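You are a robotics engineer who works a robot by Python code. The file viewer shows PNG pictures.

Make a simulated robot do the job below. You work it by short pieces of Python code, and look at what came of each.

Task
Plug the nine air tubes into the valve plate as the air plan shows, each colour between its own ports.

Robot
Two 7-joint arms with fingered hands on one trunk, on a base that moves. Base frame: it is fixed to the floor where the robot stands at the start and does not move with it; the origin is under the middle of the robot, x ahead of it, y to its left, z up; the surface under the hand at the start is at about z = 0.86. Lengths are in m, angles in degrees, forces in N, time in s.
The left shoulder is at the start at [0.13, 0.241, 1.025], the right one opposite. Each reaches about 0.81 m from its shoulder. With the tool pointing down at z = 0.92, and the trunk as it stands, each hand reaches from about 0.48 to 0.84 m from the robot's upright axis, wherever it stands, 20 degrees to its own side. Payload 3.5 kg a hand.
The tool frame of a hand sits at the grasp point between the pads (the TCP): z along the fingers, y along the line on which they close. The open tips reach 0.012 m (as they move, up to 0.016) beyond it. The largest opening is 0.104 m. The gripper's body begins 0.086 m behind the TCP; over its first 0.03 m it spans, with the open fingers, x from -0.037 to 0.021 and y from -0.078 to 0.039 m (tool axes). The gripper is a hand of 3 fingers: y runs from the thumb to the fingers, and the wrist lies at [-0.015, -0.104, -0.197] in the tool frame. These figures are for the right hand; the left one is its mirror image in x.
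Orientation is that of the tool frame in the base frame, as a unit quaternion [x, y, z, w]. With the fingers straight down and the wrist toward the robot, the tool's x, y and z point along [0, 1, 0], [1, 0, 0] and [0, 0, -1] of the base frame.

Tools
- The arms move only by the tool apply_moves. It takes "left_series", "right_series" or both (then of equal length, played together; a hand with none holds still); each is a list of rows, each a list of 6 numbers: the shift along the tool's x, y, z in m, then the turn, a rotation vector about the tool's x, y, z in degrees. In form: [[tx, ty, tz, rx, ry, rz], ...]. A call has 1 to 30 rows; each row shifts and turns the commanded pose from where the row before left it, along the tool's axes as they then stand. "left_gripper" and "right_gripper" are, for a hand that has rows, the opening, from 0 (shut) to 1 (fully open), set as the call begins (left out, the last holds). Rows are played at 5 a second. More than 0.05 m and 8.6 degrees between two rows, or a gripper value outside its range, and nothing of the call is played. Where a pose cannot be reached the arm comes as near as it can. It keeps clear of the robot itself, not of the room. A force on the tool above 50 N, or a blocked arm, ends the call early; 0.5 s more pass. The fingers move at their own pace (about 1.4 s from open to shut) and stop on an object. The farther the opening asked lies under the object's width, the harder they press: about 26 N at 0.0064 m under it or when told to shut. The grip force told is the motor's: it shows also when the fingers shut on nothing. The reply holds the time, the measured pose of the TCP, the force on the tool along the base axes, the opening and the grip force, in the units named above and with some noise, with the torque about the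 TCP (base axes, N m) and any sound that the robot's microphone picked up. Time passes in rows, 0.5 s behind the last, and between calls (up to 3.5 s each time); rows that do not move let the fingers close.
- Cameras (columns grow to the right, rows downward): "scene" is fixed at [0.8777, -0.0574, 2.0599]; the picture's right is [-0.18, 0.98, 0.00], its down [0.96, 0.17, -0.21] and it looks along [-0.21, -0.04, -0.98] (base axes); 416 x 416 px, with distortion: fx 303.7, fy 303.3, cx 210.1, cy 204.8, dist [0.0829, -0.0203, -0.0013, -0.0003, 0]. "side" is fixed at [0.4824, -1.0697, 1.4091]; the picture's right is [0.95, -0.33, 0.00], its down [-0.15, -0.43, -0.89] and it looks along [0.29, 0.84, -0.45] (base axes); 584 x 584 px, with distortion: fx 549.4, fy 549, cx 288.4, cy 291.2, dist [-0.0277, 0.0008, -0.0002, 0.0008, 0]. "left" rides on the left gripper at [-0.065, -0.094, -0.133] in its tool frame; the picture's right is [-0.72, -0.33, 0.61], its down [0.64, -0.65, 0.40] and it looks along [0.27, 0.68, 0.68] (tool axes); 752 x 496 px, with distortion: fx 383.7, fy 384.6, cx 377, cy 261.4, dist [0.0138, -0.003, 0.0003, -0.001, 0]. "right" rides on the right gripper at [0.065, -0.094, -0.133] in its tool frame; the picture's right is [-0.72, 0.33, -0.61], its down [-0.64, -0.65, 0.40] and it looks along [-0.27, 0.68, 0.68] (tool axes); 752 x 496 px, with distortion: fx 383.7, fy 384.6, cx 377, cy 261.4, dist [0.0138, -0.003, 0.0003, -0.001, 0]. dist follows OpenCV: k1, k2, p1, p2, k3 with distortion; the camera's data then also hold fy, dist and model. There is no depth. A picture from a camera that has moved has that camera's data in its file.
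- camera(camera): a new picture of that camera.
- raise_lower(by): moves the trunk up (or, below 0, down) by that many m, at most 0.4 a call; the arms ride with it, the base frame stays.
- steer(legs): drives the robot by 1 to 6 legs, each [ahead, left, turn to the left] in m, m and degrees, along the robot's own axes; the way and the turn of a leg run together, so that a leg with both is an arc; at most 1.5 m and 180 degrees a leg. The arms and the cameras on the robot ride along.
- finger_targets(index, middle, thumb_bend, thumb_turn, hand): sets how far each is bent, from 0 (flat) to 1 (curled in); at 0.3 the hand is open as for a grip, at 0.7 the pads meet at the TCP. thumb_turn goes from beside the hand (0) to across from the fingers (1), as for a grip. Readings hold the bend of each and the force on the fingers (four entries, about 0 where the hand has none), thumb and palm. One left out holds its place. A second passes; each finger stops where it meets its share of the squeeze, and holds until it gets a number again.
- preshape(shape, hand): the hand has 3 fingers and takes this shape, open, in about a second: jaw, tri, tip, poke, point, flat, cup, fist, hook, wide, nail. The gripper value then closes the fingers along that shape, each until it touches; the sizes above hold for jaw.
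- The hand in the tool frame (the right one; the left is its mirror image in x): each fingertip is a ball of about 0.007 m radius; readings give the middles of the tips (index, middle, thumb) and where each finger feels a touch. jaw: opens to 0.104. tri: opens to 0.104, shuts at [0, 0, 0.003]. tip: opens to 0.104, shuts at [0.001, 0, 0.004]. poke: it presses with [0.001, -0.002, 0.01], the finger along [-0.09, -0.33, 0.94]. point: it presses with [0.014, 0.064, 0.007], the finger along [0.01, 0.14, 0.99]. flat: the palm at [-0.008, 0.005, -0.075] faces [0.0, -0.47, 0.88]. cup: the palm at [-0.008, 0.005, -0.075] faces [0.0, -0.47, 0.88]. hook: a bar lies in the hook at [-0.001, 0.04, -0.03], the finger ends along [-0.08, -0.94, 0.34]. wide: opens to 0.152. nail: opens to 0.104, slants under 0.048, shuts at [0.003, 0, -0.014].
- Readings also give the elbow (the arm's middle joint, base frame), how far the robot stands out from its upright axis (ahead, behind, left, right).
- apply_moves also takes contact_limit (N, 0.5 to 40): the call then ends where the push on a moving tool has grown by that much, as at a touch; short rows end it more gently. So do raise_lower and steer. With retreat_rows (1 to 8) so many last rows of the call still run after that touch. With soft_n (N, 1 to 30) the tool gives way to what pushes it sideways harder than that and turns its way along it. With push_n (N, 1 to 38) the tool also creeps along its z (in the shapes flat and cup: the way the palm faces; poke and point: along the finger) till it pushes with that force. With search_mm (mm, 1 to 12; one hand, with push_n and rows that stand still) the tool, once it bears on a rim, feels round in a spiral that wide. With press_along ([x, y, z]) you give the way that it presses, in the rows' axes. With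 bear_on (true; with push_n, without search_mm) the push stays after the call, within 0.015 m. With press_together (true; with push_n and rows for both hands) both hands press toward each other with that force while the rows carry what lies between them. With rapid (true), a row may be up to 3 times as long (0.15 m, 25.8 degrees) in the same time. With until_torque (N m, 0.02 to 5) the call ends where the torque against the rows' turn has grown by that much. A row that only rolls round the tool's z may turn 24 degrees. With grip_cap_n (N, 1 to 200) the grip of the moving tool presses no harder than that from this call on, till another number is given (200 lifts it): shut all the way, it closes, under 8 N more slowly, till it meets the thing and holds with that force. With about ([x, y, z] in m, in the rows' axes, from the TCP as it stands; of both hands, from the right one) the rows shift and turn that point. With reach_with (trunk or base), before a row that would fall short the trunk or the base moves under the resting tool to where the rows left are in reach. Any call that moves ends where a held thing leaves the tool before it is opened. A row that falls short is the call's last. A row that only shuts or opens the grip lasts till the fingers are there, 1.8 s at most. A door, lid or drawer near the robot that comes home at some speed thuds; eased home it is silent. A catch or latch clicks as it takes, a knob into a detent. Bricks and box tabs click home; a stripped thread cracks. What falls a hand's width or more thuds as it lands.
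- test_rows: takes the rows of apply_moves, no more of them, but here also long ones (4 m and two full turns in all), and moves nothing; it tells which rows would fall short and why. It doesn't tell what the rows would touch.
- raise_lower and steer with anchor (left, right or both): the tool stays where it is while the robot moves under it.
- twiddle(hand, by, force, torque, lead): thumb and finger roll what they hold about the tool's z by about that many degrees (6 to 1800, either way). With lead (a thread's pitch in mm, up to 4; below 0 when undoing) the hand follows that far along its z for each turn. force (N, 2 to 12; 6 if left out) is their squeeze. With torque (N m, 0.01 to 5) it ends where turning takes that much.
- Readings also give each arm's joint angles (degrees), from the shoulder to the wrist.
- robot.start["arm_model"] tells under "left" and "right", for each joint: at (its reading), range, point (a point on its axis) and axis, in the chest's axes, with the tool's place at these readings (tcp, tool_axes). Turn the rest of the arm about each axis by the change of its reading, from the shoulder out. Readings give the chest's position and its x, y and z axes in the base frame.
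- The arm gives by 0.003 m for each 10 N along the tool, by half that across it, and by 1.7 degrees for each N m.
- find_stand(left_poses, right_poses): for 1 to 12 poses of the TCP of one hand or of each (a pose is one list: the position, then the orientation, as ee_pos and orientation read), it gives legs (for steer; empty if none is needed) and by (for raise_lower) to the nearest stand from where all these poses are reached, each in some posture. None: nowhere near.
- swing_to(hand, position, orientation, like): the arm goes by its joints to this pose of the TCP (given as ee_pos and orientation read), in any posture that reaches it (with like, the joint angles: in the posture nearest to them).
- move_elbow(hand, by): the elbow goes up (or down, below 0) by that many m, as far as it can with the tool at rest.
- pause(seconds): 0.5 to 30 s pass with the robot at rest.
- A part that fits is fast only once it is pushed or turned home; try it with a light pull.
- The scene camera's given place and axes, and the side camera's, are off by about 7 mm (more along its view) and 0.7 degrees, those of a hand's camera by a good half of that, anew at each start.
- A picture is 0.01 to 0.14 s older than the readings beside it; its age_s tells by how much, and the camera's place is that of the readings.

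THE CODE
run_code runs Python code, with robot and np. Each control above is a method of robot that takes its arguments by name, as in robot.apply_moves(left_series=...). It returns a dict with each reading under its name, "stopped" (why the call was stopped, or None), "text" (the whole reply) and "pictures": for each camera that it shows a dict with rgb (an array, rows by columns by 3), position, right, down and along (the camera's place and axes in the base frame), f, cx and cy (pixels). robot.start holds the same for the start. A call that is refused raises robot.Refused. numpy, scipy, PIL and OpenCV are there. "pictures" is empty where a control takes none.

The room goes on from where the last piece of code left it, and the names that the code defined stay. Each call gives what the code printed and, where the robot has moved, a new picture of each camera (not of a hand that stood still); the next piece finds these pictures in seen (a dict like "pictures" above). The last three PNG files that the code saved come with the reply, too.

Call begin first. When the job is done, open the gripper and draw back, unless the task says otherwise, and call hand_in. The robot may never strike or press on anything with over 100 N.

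Request:
begin()

```text
The code runs in /workdir/runs/start0.
time: 0.0
left_ee_pos: [0.4578, 0.3315, 1.2194]
left_orientation: [0.706, 0.708, 0.0, 0.0]
left_force: [0.3, 0.1, -0.1]
left_wrist_torque: [0.01, 0.01, -0.01]
left_gripper_width: 0.1035
left_finger_force: 0.0
left_shape: jaw
left_bend: [0.3, 0.3, 0.3, 0.97]
left_finger forces: [0.0, 0.0, 0.0, 0.0, 0.0, 0.0]
left_fingertips: [[-0.0056, 0.0581, 0.0027], [0.0116, 0.0589, 0.0043], [0.0001, -0.0582, 0.0022]]
left_joint angles: [159.3, 53.8, -76.9, 86.0, 97.5, -115.2, 34.9]
left_elbow: [0.2484, 0.4667, 1.1856]
right_ee_pos: [0.5351, -0.1857, 1.1787]
right_orientation: [0.707, 0.707, 0.0, 0.0]
right_force: [-0.3, 0.5, -0.1]
right_wrist_torque: [-0.02, -0.01, 0.0]
right_gripper_width: 0.1037
right_finger_force: 0.0
right_shape: jaw
right_bend: [0.3, 0.3, 0.3, 0.97]
right_finger forces: [0.0, 0.1, 0.0, 0.1, 0.0, 0.0]
right_fingertips: [[0.0062, 0.0582, 0.0035], [-0.0117, 0.0596, 0.0037], [-0.0008, -0.0596, 0.0023]]
right_joint angles: [138.8, 31.9, -61.0, 85.5, 82.1, -115.2, 50.5]
right_elbow: [0.3588, -0.38, 1.1739]
trunk travel left (down, up): [-0.125, 0.629]
robot x, y, heading: [0.0014, -0.0023, -0.1]
stands out: [0.612, 0.24, 0.536, 0.455]
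chest position: [0.1101, 0.0019, 1.0306]
chest axes: [[0.9513, 0.0, -0.3083], [0.0, 1.0, 0.0], [0.3083, 0.0, 0.9513]]
at 0 s; pictures: scene, right, left, side
```

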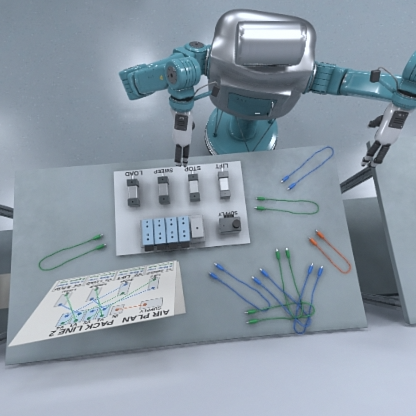

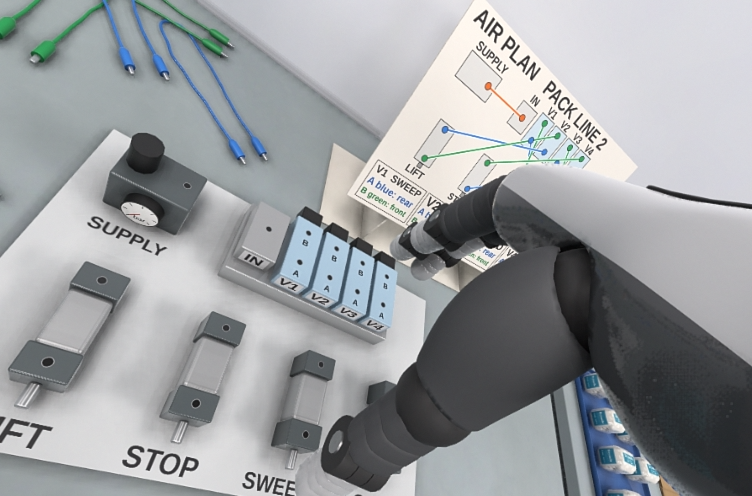

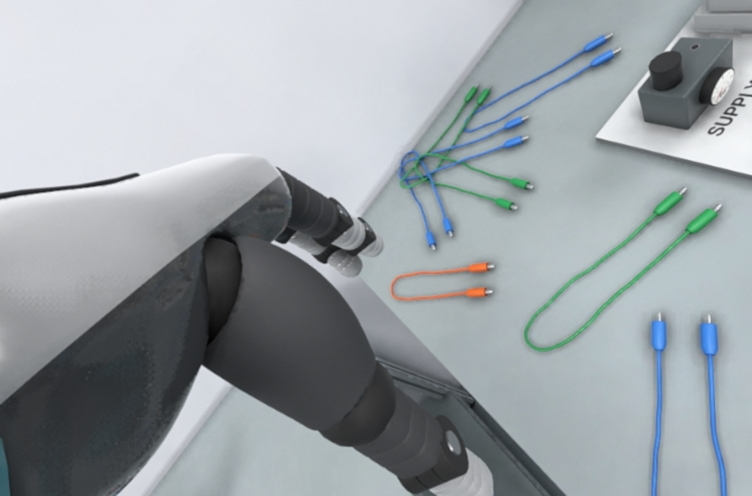

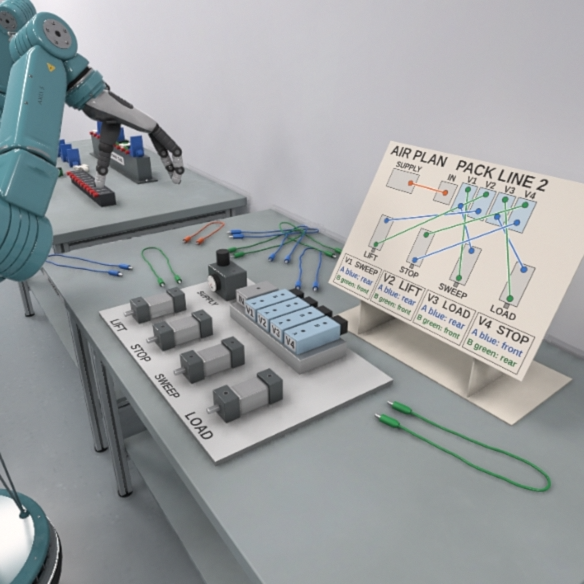

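```python
import cv2, json
from PIL import Image
S=robot.start
print([k for k in S.keys()])
for n,p in S['pictures'].items():
    print(n,{k:(v if k!='rgb' else v.shape) for k,v in p.items()})
def save(img,name,box=None,s=1):
    if box is not None:
        x0,y0,x1,y1=box; img=img[y0:y1,x0:x1]
    if s!=1: img=cv2.resize(img,None,fx=s,fy=s,interpolation=cv2.INTER_CUBIC)
    Image.fromarray(np.ascontiguousarray(img)).save(name)
save(S['pictures']['side']['rgb'],'a.png',(320,130,584,400),4)
save(S['pictures']['scene']['rgb'],'b.png',(0,130,416,380),3)
print(S['arm_model'])
import time
```

```text
['stopped', 'text', 'time', 'left_ee_pos', 'left_orientation', 'left_force', 'left_wrist_torque', 'left_gripper_width', 'left_finger_force', 'left_shape', 'left_bend', 'left_finger forces', 'left_fingertips', 'left_joint angles', 'left_elbow', 'right_ee_pos', 'right_orientation', 'right_force', 'right_wrist_torque', 'right_gripper_width', 'right_finger_force', 'right_shape', 'right_bend', 'right_finger forces', 'right_fingertips', 'right_joint angles', 'right_elbow', 'trunk travel left (down, up)', 'robot x, y, heading', 'stands out', 'chest position', 'chest axes', 'pictures', 'arm_model']
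scene {'position': array([ 0.8777, -0.0574,  2.0599]), 'right': array([-0.1765,  0.9843,  0.    ]), 'down': array([ 0.962 ,  0.1725, -0.2115]), 'along': array([-0.2082, -0.0373, -0.9774]), 'f': 303.7, 'cx': 210.1, 'cy': 204.8, 'fy': 303.3, 'dist': array([ 0.0829, -0.0203, -0.0013, -0.0003,  0.    ]), 'model': 'radial', 'age_s': 0.103, 'rgb': (416, 416, 3)}
right {'position': array([ 0.4412, -0.1196,  1.3118]), 'right': array([ 0.3274, -0.7192,  0.6129]), 'down': array([-0.6529, -0.6411, -0.4035]), 'along': array([ 0.6831, -0.2681, -0.6794]), 'f': 383.7, 'cx': 377.0, 'cy': 261.4, 'fy': 384.6, 'dist': array([ 0.0138, -0.003 ,  0.0003, -0.001 ,  0.    ]), 'model': 'radial', 'age_s': 0.099, 'rgb': (496, 752, 3)}
left {'position': array([0.3636, 0.2677, 1.3522]), 'right': array([-0.3274, -0.7205, -0.6113]), 'down': array([-0.6533,  0.6401, -0.4045]), 'along': array([ 0.6827,  0.2669, -0.6802]), 'f': 383.7, 'cx': 377.0, 'cy': 261.4, 'fy': 384.6, 'dist': array([ 0.0138, -0.003 ,  0.0003, -0.001 ,  0.    ]), 'model': 'radial', 'age_s': 0.09, 'rgb': (496, 752, 3)}
side {'position': array([ 0.4824, -1.0697,  1.4091]), 'right': array([ 0.9453, -0.3261,  0.    ]), 'down': array([-0.148 , -0.4291, -0.891 ]), 'along': array([ 0.2906,  0.8423, -0.4539]), 'f': 549.4, 'cx': 288.4, 'cy': 291.2, 'fy': 549.0, 'dist': array([-0.0277,  0.0008, -0.0002,  0.0008,  0.    ]), 'model': 'radial', 'age_s': 0.09, 'rgb': (584, 584, 3)}
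{'left': {'at': [159.34, 53.75, -76.86, 85.95, 97.47, -115.17, 34.91], 'range': [[-66.0, 170.0], [-23.0, 147.0], [-147.0, 147.0], [2.0, 144.0], [-164.0, 164.0], [-115.0, 115.0], [-172.0, 172.0]], 'point': [[0.02, 0.1735, 0.0], [0.02, 0.2405, 0.0], [0.0389, 0.3135, 0.0501], [0.0848, 0.4672, 0.1903], [0.0977, 0.4454, 0.2804], [0.1126, 0.3474, 0.4417], [0.1576, 0.3474, 0.4101]], 'axis': [[0.0, -1.0, 0.0], [-0.9357, 0.0, 0.3529], [-0.2086, -0.8065, -0.5532], [0.9759, -0.1344, -0.1721], [-0.079, 0.5174, -0.8521], [-0.3286, -0.8205, -0.4678], [-0.8182, 0.0, 0.5749]], 'slides': [False, False, False, False, False, False, False], 'tcp': [0.2726, 0.3323, 0.2861], 'tool_axes': [[-0.0005, 1.0, -0.0006], [0.9516, 0.0006, 0.3075], [0.3075, -0.0004, -0.9516]]}, 'right': {'at': [138.8, 31.92, -60.96, 85.54, 82.11, -115.17, 50.52], 'range': [[-66.0, 170.0], [-23.0, 147.0], [-147.0, 147.0], [2.0, 144.0], [-164.0, 164.0], [-115.0, 115.0], [-172.0, 172.0]], 'point': [[0.02, -0.1735, 0.0], [0.02, -0.2405, 0.0], [0.0706, -0.2884, 0.0578], [0.1869, -0.3787, 0.2118], [0.2015, -0.3332, 0.2923], [0.1983, -0.2009, 0.4277], [0.2433, -0.2009, 0.3961]], 'axis': [[0.0, -1.0, 0.0], [0.7524, 0.0, -0.6587], [0.5591, -0.5287, 0.6386], [-0.8269, -0.412, 0.3828], [-0.0171, 0.6987, 0.7152], [0.4433, -0.6358, 0.6318], [0.8184, -0.0004, -0.5746]], 'slides': [False, False, False, False, False, False, False], 'tcp': [0.3584, -0.1859, 0.2722], 'tool_axes': [[0.0004, 1.0, -0.0002], [0.9515, -0.0003, 0.3078], [0.3078, -0.0003, -0.9515]]}}
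at 0 s; pictures: a.png, b.png
```

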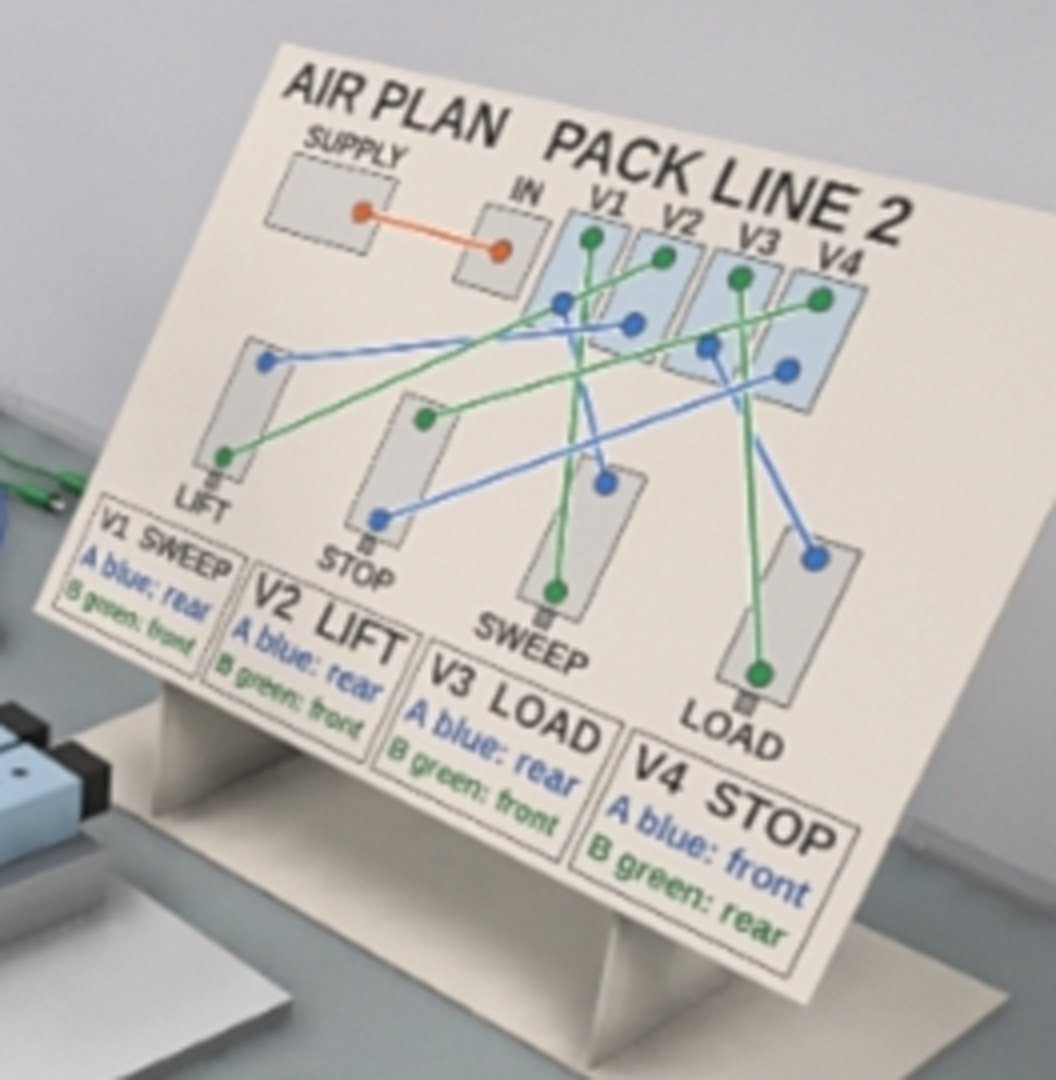

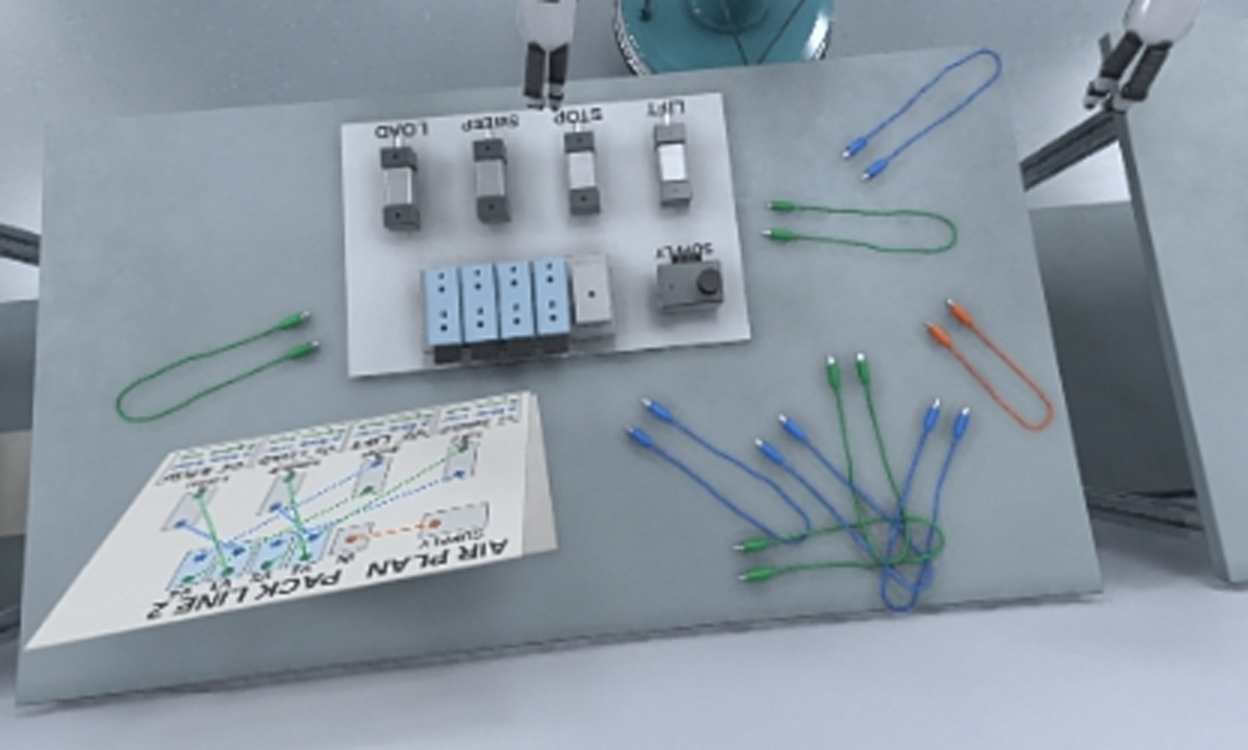

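```python
lib = r'''
import numpy as np, cv2, pickle, time
from PIL import Image
from scipy.spatial.transform import Rotation as Rot, Slerp
from scipy.optimize import least_squares
np.set_printoptions(precision=4,suppress=True,linewidth=160)
A=lambda *a: np.array(a[0] if len(a)==1 else a,float)
def unit(v):
    v=np.asarray(v,float); return v/np.linalg.norm(v)
def save(img,name,box=None,s=1,grid=0):
    x0=y0=0
    if box is not None:
        x0,y0,x1,y1=[int(b) for b in box]; x0=max(x0,0); y0=max(y0,0); img=img[y0:y1,x0:x1]
    img=np.ascontiguousarray(img)
    if s!=1: img=cv2.resize(img,None,fx=s,fy=s,interpolation=cv2.INTER_CUBIC)
    else: img=img.copy()
    if grid:
        h,w=img.shape[:2]
        for x in range((x0//grid+1)*grid,int(x0+w/s),grid):
            X=int((x-x0+.5)*s); cv2.line(img,(X,0),(X,8),(255,0,0),1); cv2.putText(img,str(x),(X-12,20),0,0.4,(255,0,0),1)
        for y in range((y0//grid+1)*grid,int(y0+h/s),grid):
            Y=int((y-y0+.5)*s); cv2.line(img,(0,Y),(8,Y),(255,0,0),1); cv2.putText(img,str(y),(10,Y+4),0,0.4,(255,0,0),1)
    if name: Image.fromarray(img).save(name)
    return img
def Kof(p): return np.array([[p['f'],0,p['cx']],[0,p['fy'],p['cy']],[0,0,1.]])
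def Rof(p):
    M=np.stack([p['right'],p['down'],p['along']],1); u,s,vt=np.linalg.svd(M); return u@vt
def ray(p,uv):
    n=cv2.undistortPoints(np.array([[uv]],float),Kof(p),np.array(p['dist'],float))[0,0]
    return np.array(p['position'],float), unit(Rof(p)@np.array([n[0],n[1],1]))
def proj(p,X):
    X=np.asarray(X,float); one=X.ndim==1
    c=(np.atleast_2d(X)-p['position'])@Rof(p)
    x=c[:,0]/c[:,2]; y=c[:,1]/c[:,2]; k1,k2,p1,p2,k3=p['dist']; r2=x*x+y*y
    d=1+k1*r2+k2*r2*r2
    xd=x*d+2*p1*x*y+p2*(r2+2*x*x); yd=y*d+p1*(r2+2*y*y)+2*p2*x*y
    o=np.stack([xd*p['f']+p['cx'],yd*p['fy']+p['cy']],1)
    return o[0] if one else o
def onz(p,uv,z):
    o,d=ray(p,uv); return o+d*(z-o[2])/d[2]
def tri(obs):
    M=np.zeros((3,3)); b=np.zeros(3); rs=[ray(p,uv) for p,uv in obs]
    for o,d in rs:
        P=np.eye(3)-np.outer(d,d); M+=P; b+=P@o
    X=np.linalg.solve(M,b)
    return X,[round(float(np.linalg.norm(np.cross(X-o,d)))*1000,1) for o,d in rs]
def ortho(p,z,xr,yr,res=0.001):
    xs=np.arange(xr[1],xr[0],-res); ys=np.arange(yr[1],yr[0],-res)
    X,Y=np.meshgrid(xs,ys,indexing='ij')
    P=np.stack([X.ravel(),Y.ravel(),np.full(X.size,z)],1)
    uv=proj(p,P); dep=(P-p['position'])@Rof(p)[:,2]; c=(P-p['position'])@Rof(p)
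    bad=(dep<=0.01)|(np.hypot(c[:,0],c[:,1])>1.5*dep); uv[bad]=-10
    uv=uv.reshape(X.shape+(2,)).astype(np.float32)
    return cv2.remap(p['rgb'],uv[...,0],uv[...,1],cv2.INTER_CUBIC)
def ogrid(img,xr,yr,res,step=0.05):
    img=img.copy()
    for x in np.arange(np.ceil(xr[0]/step)*step,xr[1],step):
        r=int(round((xr[1]-x)/res)); cv2.line(img,(0,r),(10,r),(255,0,0),1); cv2.putText(img,'%.2f'%x,(12,r+4),0,0.4,(255,0,0),1)
        for y in np.arange(np.ceil(yr[0]/step)*step,yr[1],step):
            c=int(round((yr[1]-y)/res)); cv2.circle(img,(c,r),1,(255,0,0),-1)
    for y in np.arange(np.ceil(yr[0]/step)*step,yr[1],step):
        c=int(round((yr[1]-y)/res)); cv2.line(img,(c,0),(c,10),(255,0,0),1); cv2.putText(img,'%.2f'%y,(c-16,22),0,0.4,(255,0,0),1)
    return img
'''
open('lib0.py','w').write(lib); exec(lib)
P0=S['pictures']
# SUPPLY port, IN port, LIFT rear/front, STOP rear/front
for n,o in {'IN':[(P0['right'],(269,229)),(P0['scene'],(197,227.7))],
 'SUP':[(P0['right'],(187,185)),(P0['left'],(696,46)),(P0['scene'],(223.5,225.3))],
 'LIFTf':[(P0['right'],(48,362)),(P0['scene'],(222.6,174))],
 'LOADr':[(P0['side'],(269,375)),(P0['scene'],(133,201.5))],
 'corner':[(P0['right'],(113,129)),(P0['left'],(596,136)),(P0['scene'],(249.6,242.6))],
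 'orange':[(P0['left'],(480,268)),(P0['scene'],(312.5,241.5))],
 'greenR':[(P0['side'],(401,408)),(P0['scene'],(97,237))]}.items(): print(n,tri(o))
xr,yr=(0.25,1.15),(-0.9,0.65)
save(ogrid(ortho(P0['scene'],0.82,xr,yr,0.00125),xr,yr,0.00125,0.1),'a.png')
save(P0['right']['rgb'],'b.png',(0,100,450,496),2.5)
save(P0['left']['rgb'],'c.png',(380,10,752,380),3)
```

```text
IN (array([ 0.7335, -0.1288,  0.9423]), [3.7, 3.7])
SUP (array([ 0.7072, -0.0336,  0.9343]), [5.8, 5.0, 3.8])
LIFTf (array([ 0.5097, -0.0718,  0.9385]), [2.6, 2.6])
LOADr (array([ 0.677 , -0.3987,  0.9084]), [4.9, 4.9])
corner (array([0.7465, 0.0781, 0.8746]), [5.2, 4.5, 3.4])
orange (array([0.6971, 0.3153, 0.8653]), [0.8, 0.8])
greenR (array([ 0.8386, -0.5111,  0.8866]), [11.8, 11.8])
at 0 s; pictures: a.png, b.png, c.png
```

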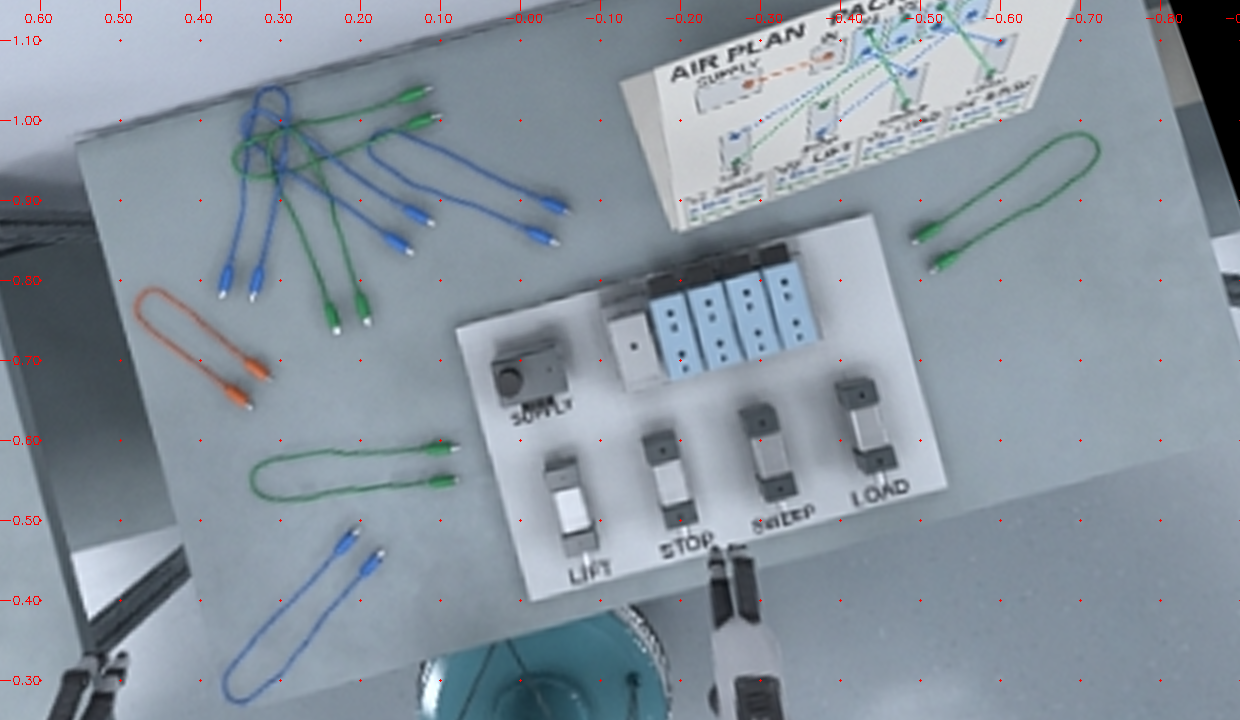

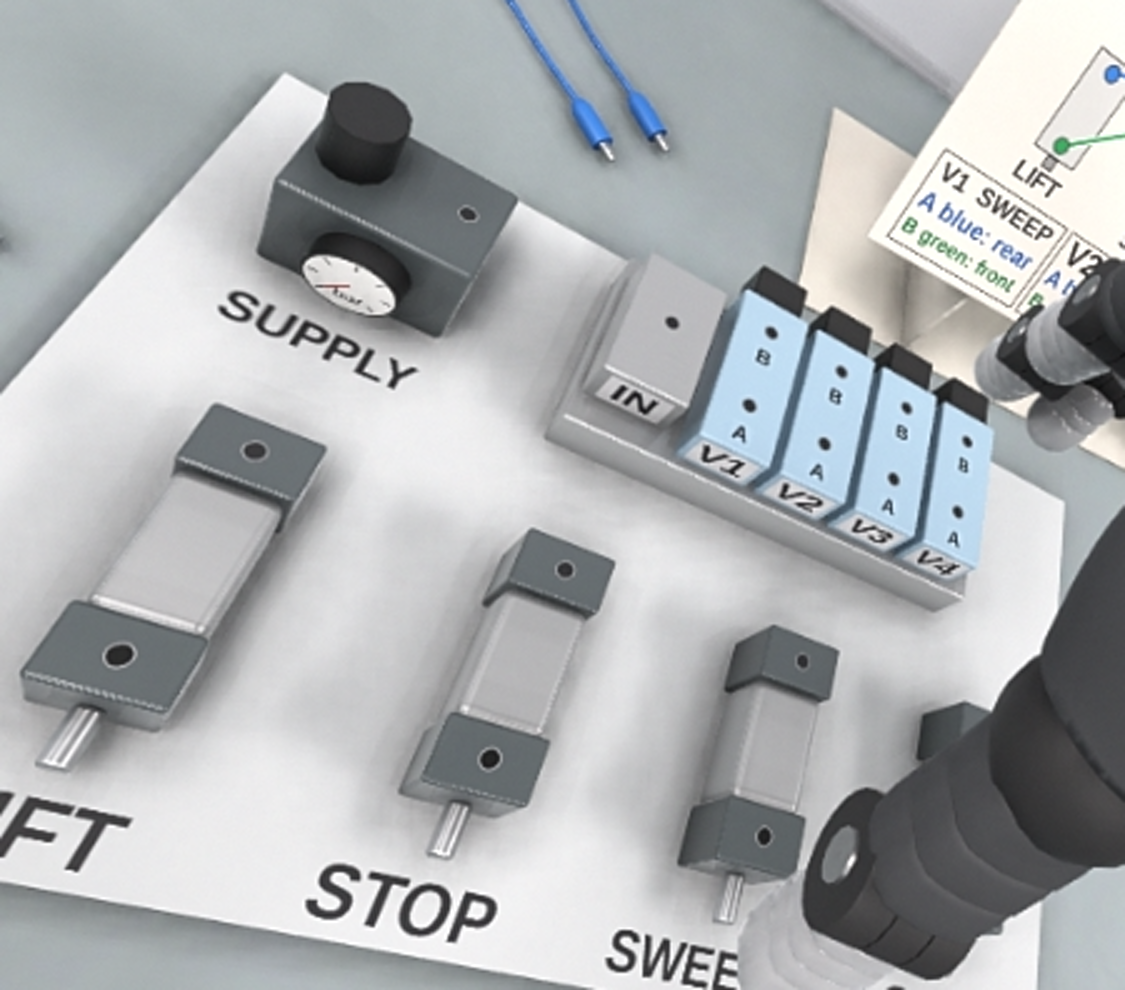

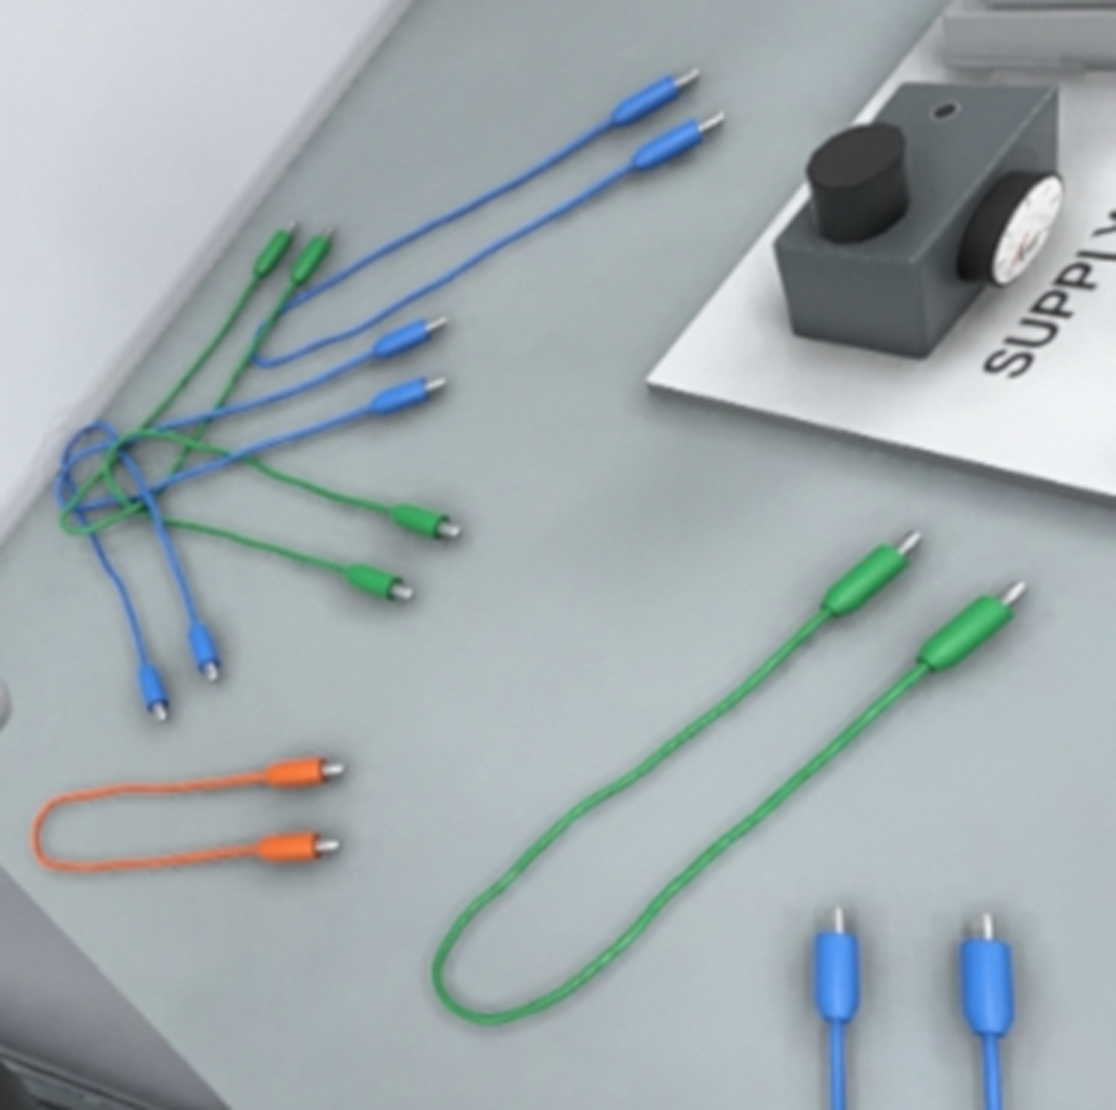

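```python
lib1 = r'''
RD=np.array([[0,1,0],[1,0,0],[0,0,-1.]])
def Rz(a): return Rot.from_euler('z',a,degrees=True).as_matrix()
def Ry(a): return Rot.from_euler('y',a,degrees=True).as_matrix()
def Rx(a): return Rot.from_euler('x',a,degrees=True).as_matrix()
def Rv(v,a): return Rot.from_rotvec(unit(v)*np.radians(a)).as_matrix()
def angR(Ra,Rb): return np.degrees(Rot.from_matrix(Ra.T@Rb).magnitude())
def quat(R): return Rot.from_matrix(R).as_quat().tolist()
if 'G' not in globals(): G={'st':dict(robot.start),'shots':[]}
def upd(r):
    for k,v in r.items():
        if k!='pictures': G['st'][k]=v
    G['last']=r
    if r.get('stopped'): print('STOPPED:',r['stopped'])
    for l in r.get('text','').split('\n'):
        if 'sound' in l.lower() or 'heard' in l.lower(): print('  >>',l)
    return r
def pose(h,r=None):
    r=r or G['st']; return np.array(r[h+'_ee_pos'],float), Rot.from_quat(r[h+'_orientation']).as_matrix()
def mkrows(p,R,wps,step=0.04,ang=7.5,n_each=None):
    rows=[]
    for i,(p1,R1) in enumerate(wps):
        p1=np.asarray(p1,float)
        n=max(1,int(np.ceil(np.linalg.norm(p1-p)/step)),int(np.ceil(angR(R,R1)/ang)))
        if n_each is not None: n=n_each[i]
        rv=Rot.from_matrix(R.T@R1).as_rotvec()/n; dp=(p1-p)/n; dR=Rot.from_rotvec(rv).as_matrix()
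        for k in range(n):
            rows.append([float(x) for x in np.r_[R.T@dp,np.degrees(rv)]]); R=R@dR
        p=p1;R=R1
    return rows
def play(h,rows,grip=None,**kw):
    r=None
    for i in range(0,len(rows),30):
        a={h+'_series':rows[i:i+30]}
        if grip is not None: a[h+'_gripper']=float(grip)
        r=upd(robot.apply_moves(**a,**kw))
        if r['stopped']: break
    return r
def path(h,wps,step=0.04,ang=7.5,grip=None,**kw):
    p,R=pose(h); r=play(h,mkrows(p,R,wps,step,ang),grip,**kw)
    p,R=pose(h); e=np.linalg.norm(p-wps[-1][0]); a=angR(R,wps[-1][1])
    if (e>0.004 or a>2) and not r['stopped']: print('  off target',h,round(e,4),round(a,1))
    return r
def go(h,p1=None,R1=None,**kw):
    p,R=pose(h); return path(h,[(p if p1 is None else np.asarray(p1,float),R if R1 is None else R1)],**kw)
def rel(h,d,**kw):
    p,R=pose(h); return go(h,p+np.asarray(d,float),R,**kw)
def still(h,n=1,grip=None,**kw): return play(h,[[0]*6]*n,grip,**kw)
def show(h,r=None):
    r=r or G['st']; print(h,'t',r['time'],'p',r[h+'_ee_pos'],'F',r[h+'_force'],'T',r[h+'_wrist_torque'],'w',r[h+'_gripper_width'],'ff',r[h+'_finger forces'],'q',r[h+'_joint angles'])
def shot(c,keep=True):
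    r=robot.camera(camera=c); p=dict(r['pictures'][c])
    for k,v in r.items():
        if k not in('pictures','text','stopped'): G['st'][k]=v
    p['cam']=c
    if c in('left','right'): p['tp'],p['tR']=pose(c)
    if keep: G['shots'].append(p); p['id']=len(G['shots'])-1
    return p
# ---- arm model
AM=robot.start['arm_model']
def chest():
    s=G['st']; return np.array(s['chest position'],float), Rot.from_matrix(np.array(s['chest axes'],float).T).as_matrix()
def _rod(a,t):
    K=np.array([[0,-a[2],a[1]],[a[2],0,-a[0]],[-a[1],a[0],0]]); return np.eye(3)+np.sin(t)*K+(1-np.cos(t))*K@K
_M={h:dict(ax=[unit(a) for a in AM[h]['axis']],pt=np.array(AM[h]['point']),at=np.array(AM[h]['at']),tcp=np.array(AM[h]['tcp']),R=Rot.from_matrix(np.array(AM[h]['tool_axes']).T).as_matrix(),rng=np.array(AM[h]['range'])) for h in('left','right')}
def fk(h,q,ch=None,full=False):
    m=_M[h]; t,R=ch or chest(); t=t.copy(); pts=[];axs=[]
    for i in range(7):
        pts.append(R@m['pt'][i]+t); axs.append(R@m['ax'][i])
        Q=_rod(m['ax'][i],np.radians(q[i]-m['at'][i])); t=t+R@(m['pt'][i]-Q@m['pt'][i]); R=R@Q
    p=R@m['tcp']+t; Rt=R@m['R']
    return (p,Rt,np.array(pts),np.array(axs)) if full else (p,Rt)
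def ik(h,p,R,q0,ch=None,it=60,marg=2):
    m=_M[h]; ch=ch or chest(); q=np.array(q0,float); lo=m['rng'][:,0]+marg; hi=m['rng'][:,1]-marg
    for k in range(it):
        pp,RR,pts,axs=fk(h,q,ch,True)
        e=np.r_[p-pp,0.25*Rot.from_matrix(R@RR.T).as_rotvec()]
        if np.linalg.norm(e)<3e-4: break
        J=np.r_[np.cross(axs,pp-pts).T,0.25*axs.T]
        act=np.ones(7,bool)
        for _ in range(3):
            Ja=J*act; dq=Ja.T@np.linalg.solve(Ja@Ja.T+4e-4*np.eye(6),e)
            b=((q<=lo)&(dq<0))|((q>=hi)&(dq>0))
            if not b.any(): break
            act&=~b
        dq=np.degrees(dq); dq*=min(1,20/max(1e-9,np.abs(dq).max())); q=np.clip(q+dq,lo,hi)
    return q,np.linalg.norm(e)
'''
open('lib1.py','w').write(lib1); exec(lib1)
for h in('left','right'): print(fk(h,S[h+'_joint angles'],None,True)[:3],pose(h))
r=upd(robot.raise_lower(by=0.1)); print(r['text'])
p=shot('right'); print(p.keys())
```

```text
(array([0.4576, 0.3345, 1.2181]), array([[-0.0007,  1.    , -0.0027],
       [ 1.    ,  0.0007,  0.0001],
       [ 0.0001, -0.0027, -1.    ]]), array([[0.1291, 0.1754, 1.0244],
       [0.1291, 0.2424, 1.0244],
       [0.1625, 0.3154, 1.0662],
       [0.2494, 0.4693, 1.1852],
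       [0.2896, 0.4475, 1.2669],
       [0.3537, 0.3494, 1.4157],
       [0.3867, 0.3495, 1.3717]])) (array([0.4578, 0.3315, 1.2194]), array([[-0.0028,  1.    ,  0.    ],
       [ 1.    ,  0.0028,  0.    ],
       [ 0.    ,  0.    , -1.    ]]))
(array([ 0.5351, -0.1841,  1.1789]), array([[ 0.0008,  1.    , -0.0014],
       [ 1.    , -0.0008, -0.0011],
       [-0.0011, -0.0014, -1.    ]]), array([[ 0.1291, -0.1716,  1.0244],
       [ 0.1291, -0.2386,  1.0244],
       [ 0.1951, -0.2865,  1.0638],
       [ 0.3532, -0.3767,  1.1745],
       [ 0.392 , -0.3312,  1.2465],
       [ 0.4309, -0.1989,  1.3763],
       [ 0.4639, -0.1989,  1.3323]])) (array([ 0.5351, -0.1857,  1.1787]), array([[ 0.,  1.,  0.],
       [ 1.,  0.,  0.],
       [ 0.,  0., -1.]]))
time: 1.8
left_ee_pos: [0.4594, 0.3331, 1.3172]
left_orientation: [0.707, 0.707, 0.002, 0.001]
left_force: [0.1, -0.1, -0.5]
left_wrist_torque: [0.01, 0.03, -0.03]
left_gripper_width: 0.1035
left_finger_force: 0.1
left_shape: jaw
left_bend: [0.3, 0.3, 0.3, 0.97]
left_finger forces: [0.0, 0.0, 0.0, 0.0, 0.0, 0.1]
left_fingertips: [[-0.0056, 0.0581, 0.0027], [0.0116, 0.0589, 0.0043], [0.0001, -0.0582, 0.0022]]
left_joint angles: [145.2, 49.5, -70.5, 79.7, 89.9, -114.9, 31.0]
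left_elbow: [0.2393, 0.4557, 1.2802]
right_ee_pos: [0.5364, -0.1857, 1.2787]
right_orientation: [0.707, 0.707, 0.002, 0.001]
right_force: [-1.1, -0.5, -0.5]
right_wrist_torque: [0.01, 0.0, 0.02]
right_gripper_width: 0.1037
right_finger_force: 0.0
right_shape: jaw
right_bend: [0.3, 0.3, 0.3, 0.97]
right_finger forces: [0.0, 0.0, 0.0, 0.0, 0.0, 0.0]
right_fingertips: [[0.0062, 0.0582, 0.0035], [-0.0117, 0.0596, 0.0037], [-0.0008, -0.0596, 0.0023]]
right_joint angles: [128.0, 27.2, -56.8, 77.0, 73.1, -114.8, 43.4]
right_elbow: [0.3342, -0.356, 1.2633]
trunk travel left (down, up): [-0.225, 0.529]
robot x, y, heading: [0.0015, -0.0023, -0.1]
stands out: [0.612, 0.24, 0.523, 0.435]
chest position: [0.0713, 0.0, 1.129]
chest axes: [[0.9803, 0.0, -0.1975], [0.0, 1.0, 0.0], [0.1975, 0.0, 0.9803]]
dict_keys(['position', 'right', 'down', 'along', 'f', 'cx', 'cy', 'fy', 'dist', 'model', 'age_s', 'rgb', 'cam', 'tp', 'tR', 'id'])
at 2 s; pictures: scene, right, left, side
```

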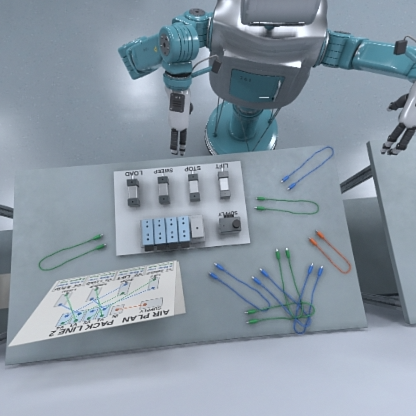

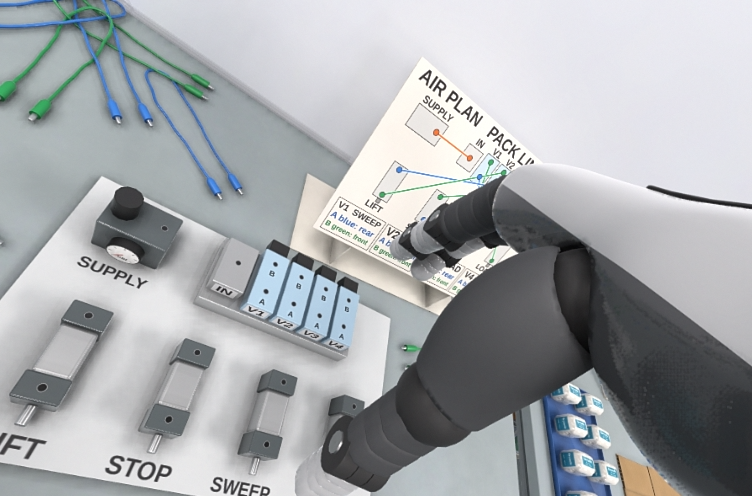

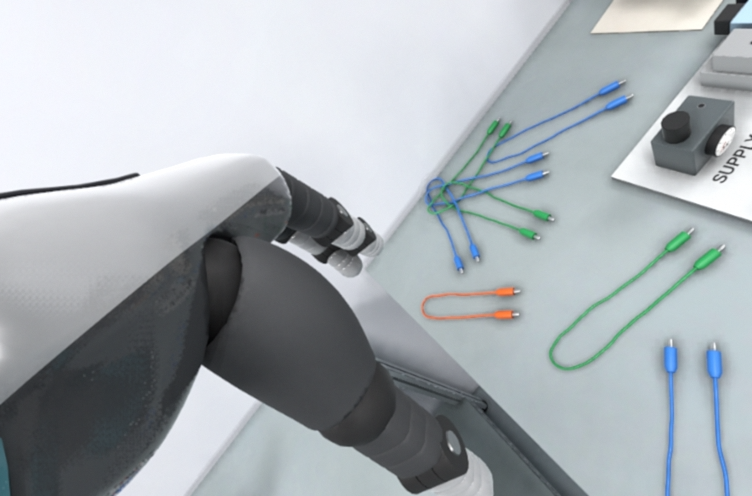

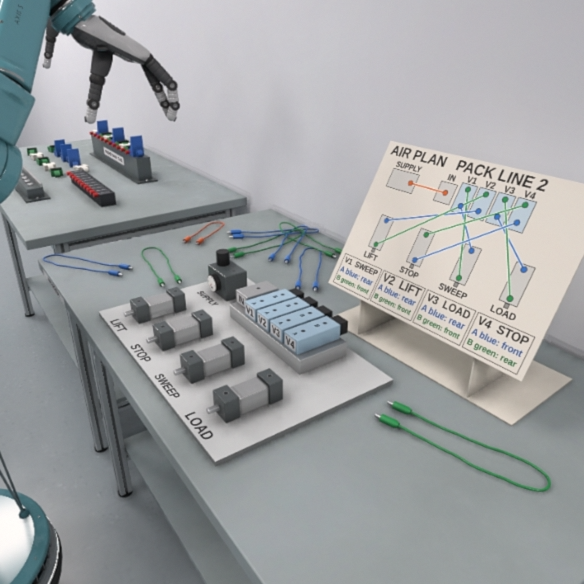

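```python
CAM={}
for h in('left','right'):
    p=shot(h,keep=False); tp,tR=pose(h)
    CAM[h]=dict(t=tR.T@(p['position']-tp),R=tR.T@Rof(p)); print(h,CAM[h])
def lookpose(h,X,R,dist,uv=None):
    uv=uv or ((215,250) if h=='right' else (540,250))
    d=unit([(uv[0]-377)/383.7,(uv[1]-261.4)/384.6,1])
    return np.asarray(X)-R@(CAM[h]['t']+CAM[h]['R']@d*dist)
views=[((0.64,-0.15,0.92),Rz(0)@Ry(15)@RD,0.38),
((0.68,-0.22,0.92),Rz(-15)@Ry(15)@RD,0.34),
((0.66,-0.30,0.92),Rz(-30)@Ry(10)@RD,0.34),
((0.66,-0.30,0.92),Rz(20)@Ry(15)@RD,0.34),
((0.70,-0.22,0.92),Rz(45)@Rx(-15)@RD,0.32),
((0.62,-0.12,0.92),Rz(30)@Rx(20)@RD,0.32),
((0.60,-0.20,0.92),Rz(0)@Rx(-25)@Ry(15)@RD,0.36)]
q=G['st']['right_joint angles']
for X,R,d in views:
    p=lookpose('right',X,R,d); q,e=ik('right',p,R,q); print(p,q.round(),round(e,4))
```

```text
left {'t': array([-0.0651, -0.0949, -0.133 ]), 'R': array([[-0.721 ,  0.6392,  0.2674],
       [-0.3268, -0.6541,  0.6822],
       [ 0.611 ,  0.4045,  0.6805]])}
right {'t': array([ 0.0651, -0.0946, -0.1322]), 'R': array([[-0.7201, -0.6397, -0.2689],
       [ 0.3256, -0.6537,  0.6831],
       [-0.6127,  0.4044,  0.679 ]])}
[ 0.5901 -0.234   1.1319] [ 112.   32.  -61.   72.   73. -108.   35.] 0.0001
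[ 0.6214 -0.2892  1.0936] [ 109.   35.  -64.   67.   67. -105.   40.] 0.0003
[ 0.5725 -0.3442  1.0895] [ 106.   49.  -62.   88.   65. -109.   58.] 0.0001
[ 0.6517 -0.3903  1.0936] [116.  28. -64.  23.  74. -95. -26.] 0.0002
[ 0.6788 -0.3004  1.0768] [102.  39. -58.  65.  78. -80. -28.] 0.0
[ 0.6199 -0.2635  1.0244] [ 89.  45. -50.  70.  93. -81.  -2.] 0.0001
[ 0.5557 -0.1938  1.1298] [ 126.   23.  -86.   80.   76. -113.   44.] 0.0002
at 2 s; pictures: none, as the robot has not moved
```

```python
ims=[]
for X,R,d in views:
    p=lookpose('right',X,R,d); p[2]=max(p[2],1.07)
    go('right',p,R); still('right',3); s=shot('right'); ims.append(s); show('right')
def montage(imgs,name,cols=2):
    h=max(i.shape[0] for i in imgs); w=max(i.shape[1] for i in imgs)
    rows=(len(imgs)+cols-1)//cols; M=np.zeros((rows*h,cols*w,3),np.uint8)
    for k,i in enumerate(imgs): M[k//cols*h:k//cols*h+i.shape[0],k%cols*w:k%cols*w+i.shape[1]]=i
    Image.fromarray(M).save(name)
montage([s['rgb'] for s in ims[:4]],'a.png'); montage([s['rgb'] for s in ims[4:]],'b.png')
print([s['id'] for s in ims])
```

```text
right t 4.0 p [0.5884, -0.2333, 1.1322] F [-0.3, 0.9, -0.8] T [-0.02, -0.04, -0.04] w 0.1037 ff [0.0, 0.0, 0.0, 0.0, 0.0, 0.0] q [119.6, 34.8, -75.5, 72.4, 83.4, -101.0, 36.5]
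right t 5.8 p [0.6217, -0.2874, 1.0933] F [-0.6, -0.3, 0.1] T [0.04, -0.01, -0.02] w 0.1037 ff [0.0, 0.1, 0.1, 0.1, 0.0, 0.0] q [117.1, 37.1, -79.9, 67.0, 78.2, -97.0, 42.4]
  off target right 0.0044 0.6
right t 7.6 p [0.5727, -0.3485, 1.0907] F [-0.1, -0.4, -0.6] T [0.01, 0.03, -0.02] w 0.1037 ff [0.0, 0.0, 0.0, 0.1, 0.0, 0.0] q [117.2, 52.1, -79.2, 87.7, 73.8, -101.9, 60.9]
right t 10.2 p [0.6509, -0.3887, 1.0918] F [-0.7, -0.2, -0.1] T [0.0, 0.01, 0.04] w 0.1037 ff [0.0, 0.1, 0.0, 0.0, 0.0, 0.0] q [117.4, 28.4, -74.8, 22.2, 83.8, -92.2, -25.3]
right t 12.3 p [0.6777, -0.3015, 1.0775] F [0.1, 0.7, 0.6] T [0.02, -0.03, 0.0] w 0.1037 ff [0.0, 0.0, 0.0, 0.1, 0.0, 0.1] q [107.5, 41.8, -71.1, 64.9, 86.4, -73.4, -27.1]
right t 14.7 p [0.6215, -0.2619, 1.0709] F [0.3, 0.1, 1.1] T [-0.03, 0.02, -0.04] w 0.1037 ff [0.0, 0.0, 0.1, 0.0, 0.0, 0.0] q [102.9, 45.6, -66.4, 65.2, 104.1, -79.1, -3.0]
right t 17.5 p [0.5564, -0.1954, 1.1307] F [1.1, -0.1, 0.1] T [0.02, 0.01, -0.02] w 0.1036 ff [0.0, 0.0, 0.0, 0.0, 0.1, 0.0] q [130.4, 23.1, -93.6, 79.7, 81.5, -108.5, 44.8]
[1, 2, 3, 4, 5, 6, 7]
at 18 s; pictures: scene, right, side, a.png, b.png
```

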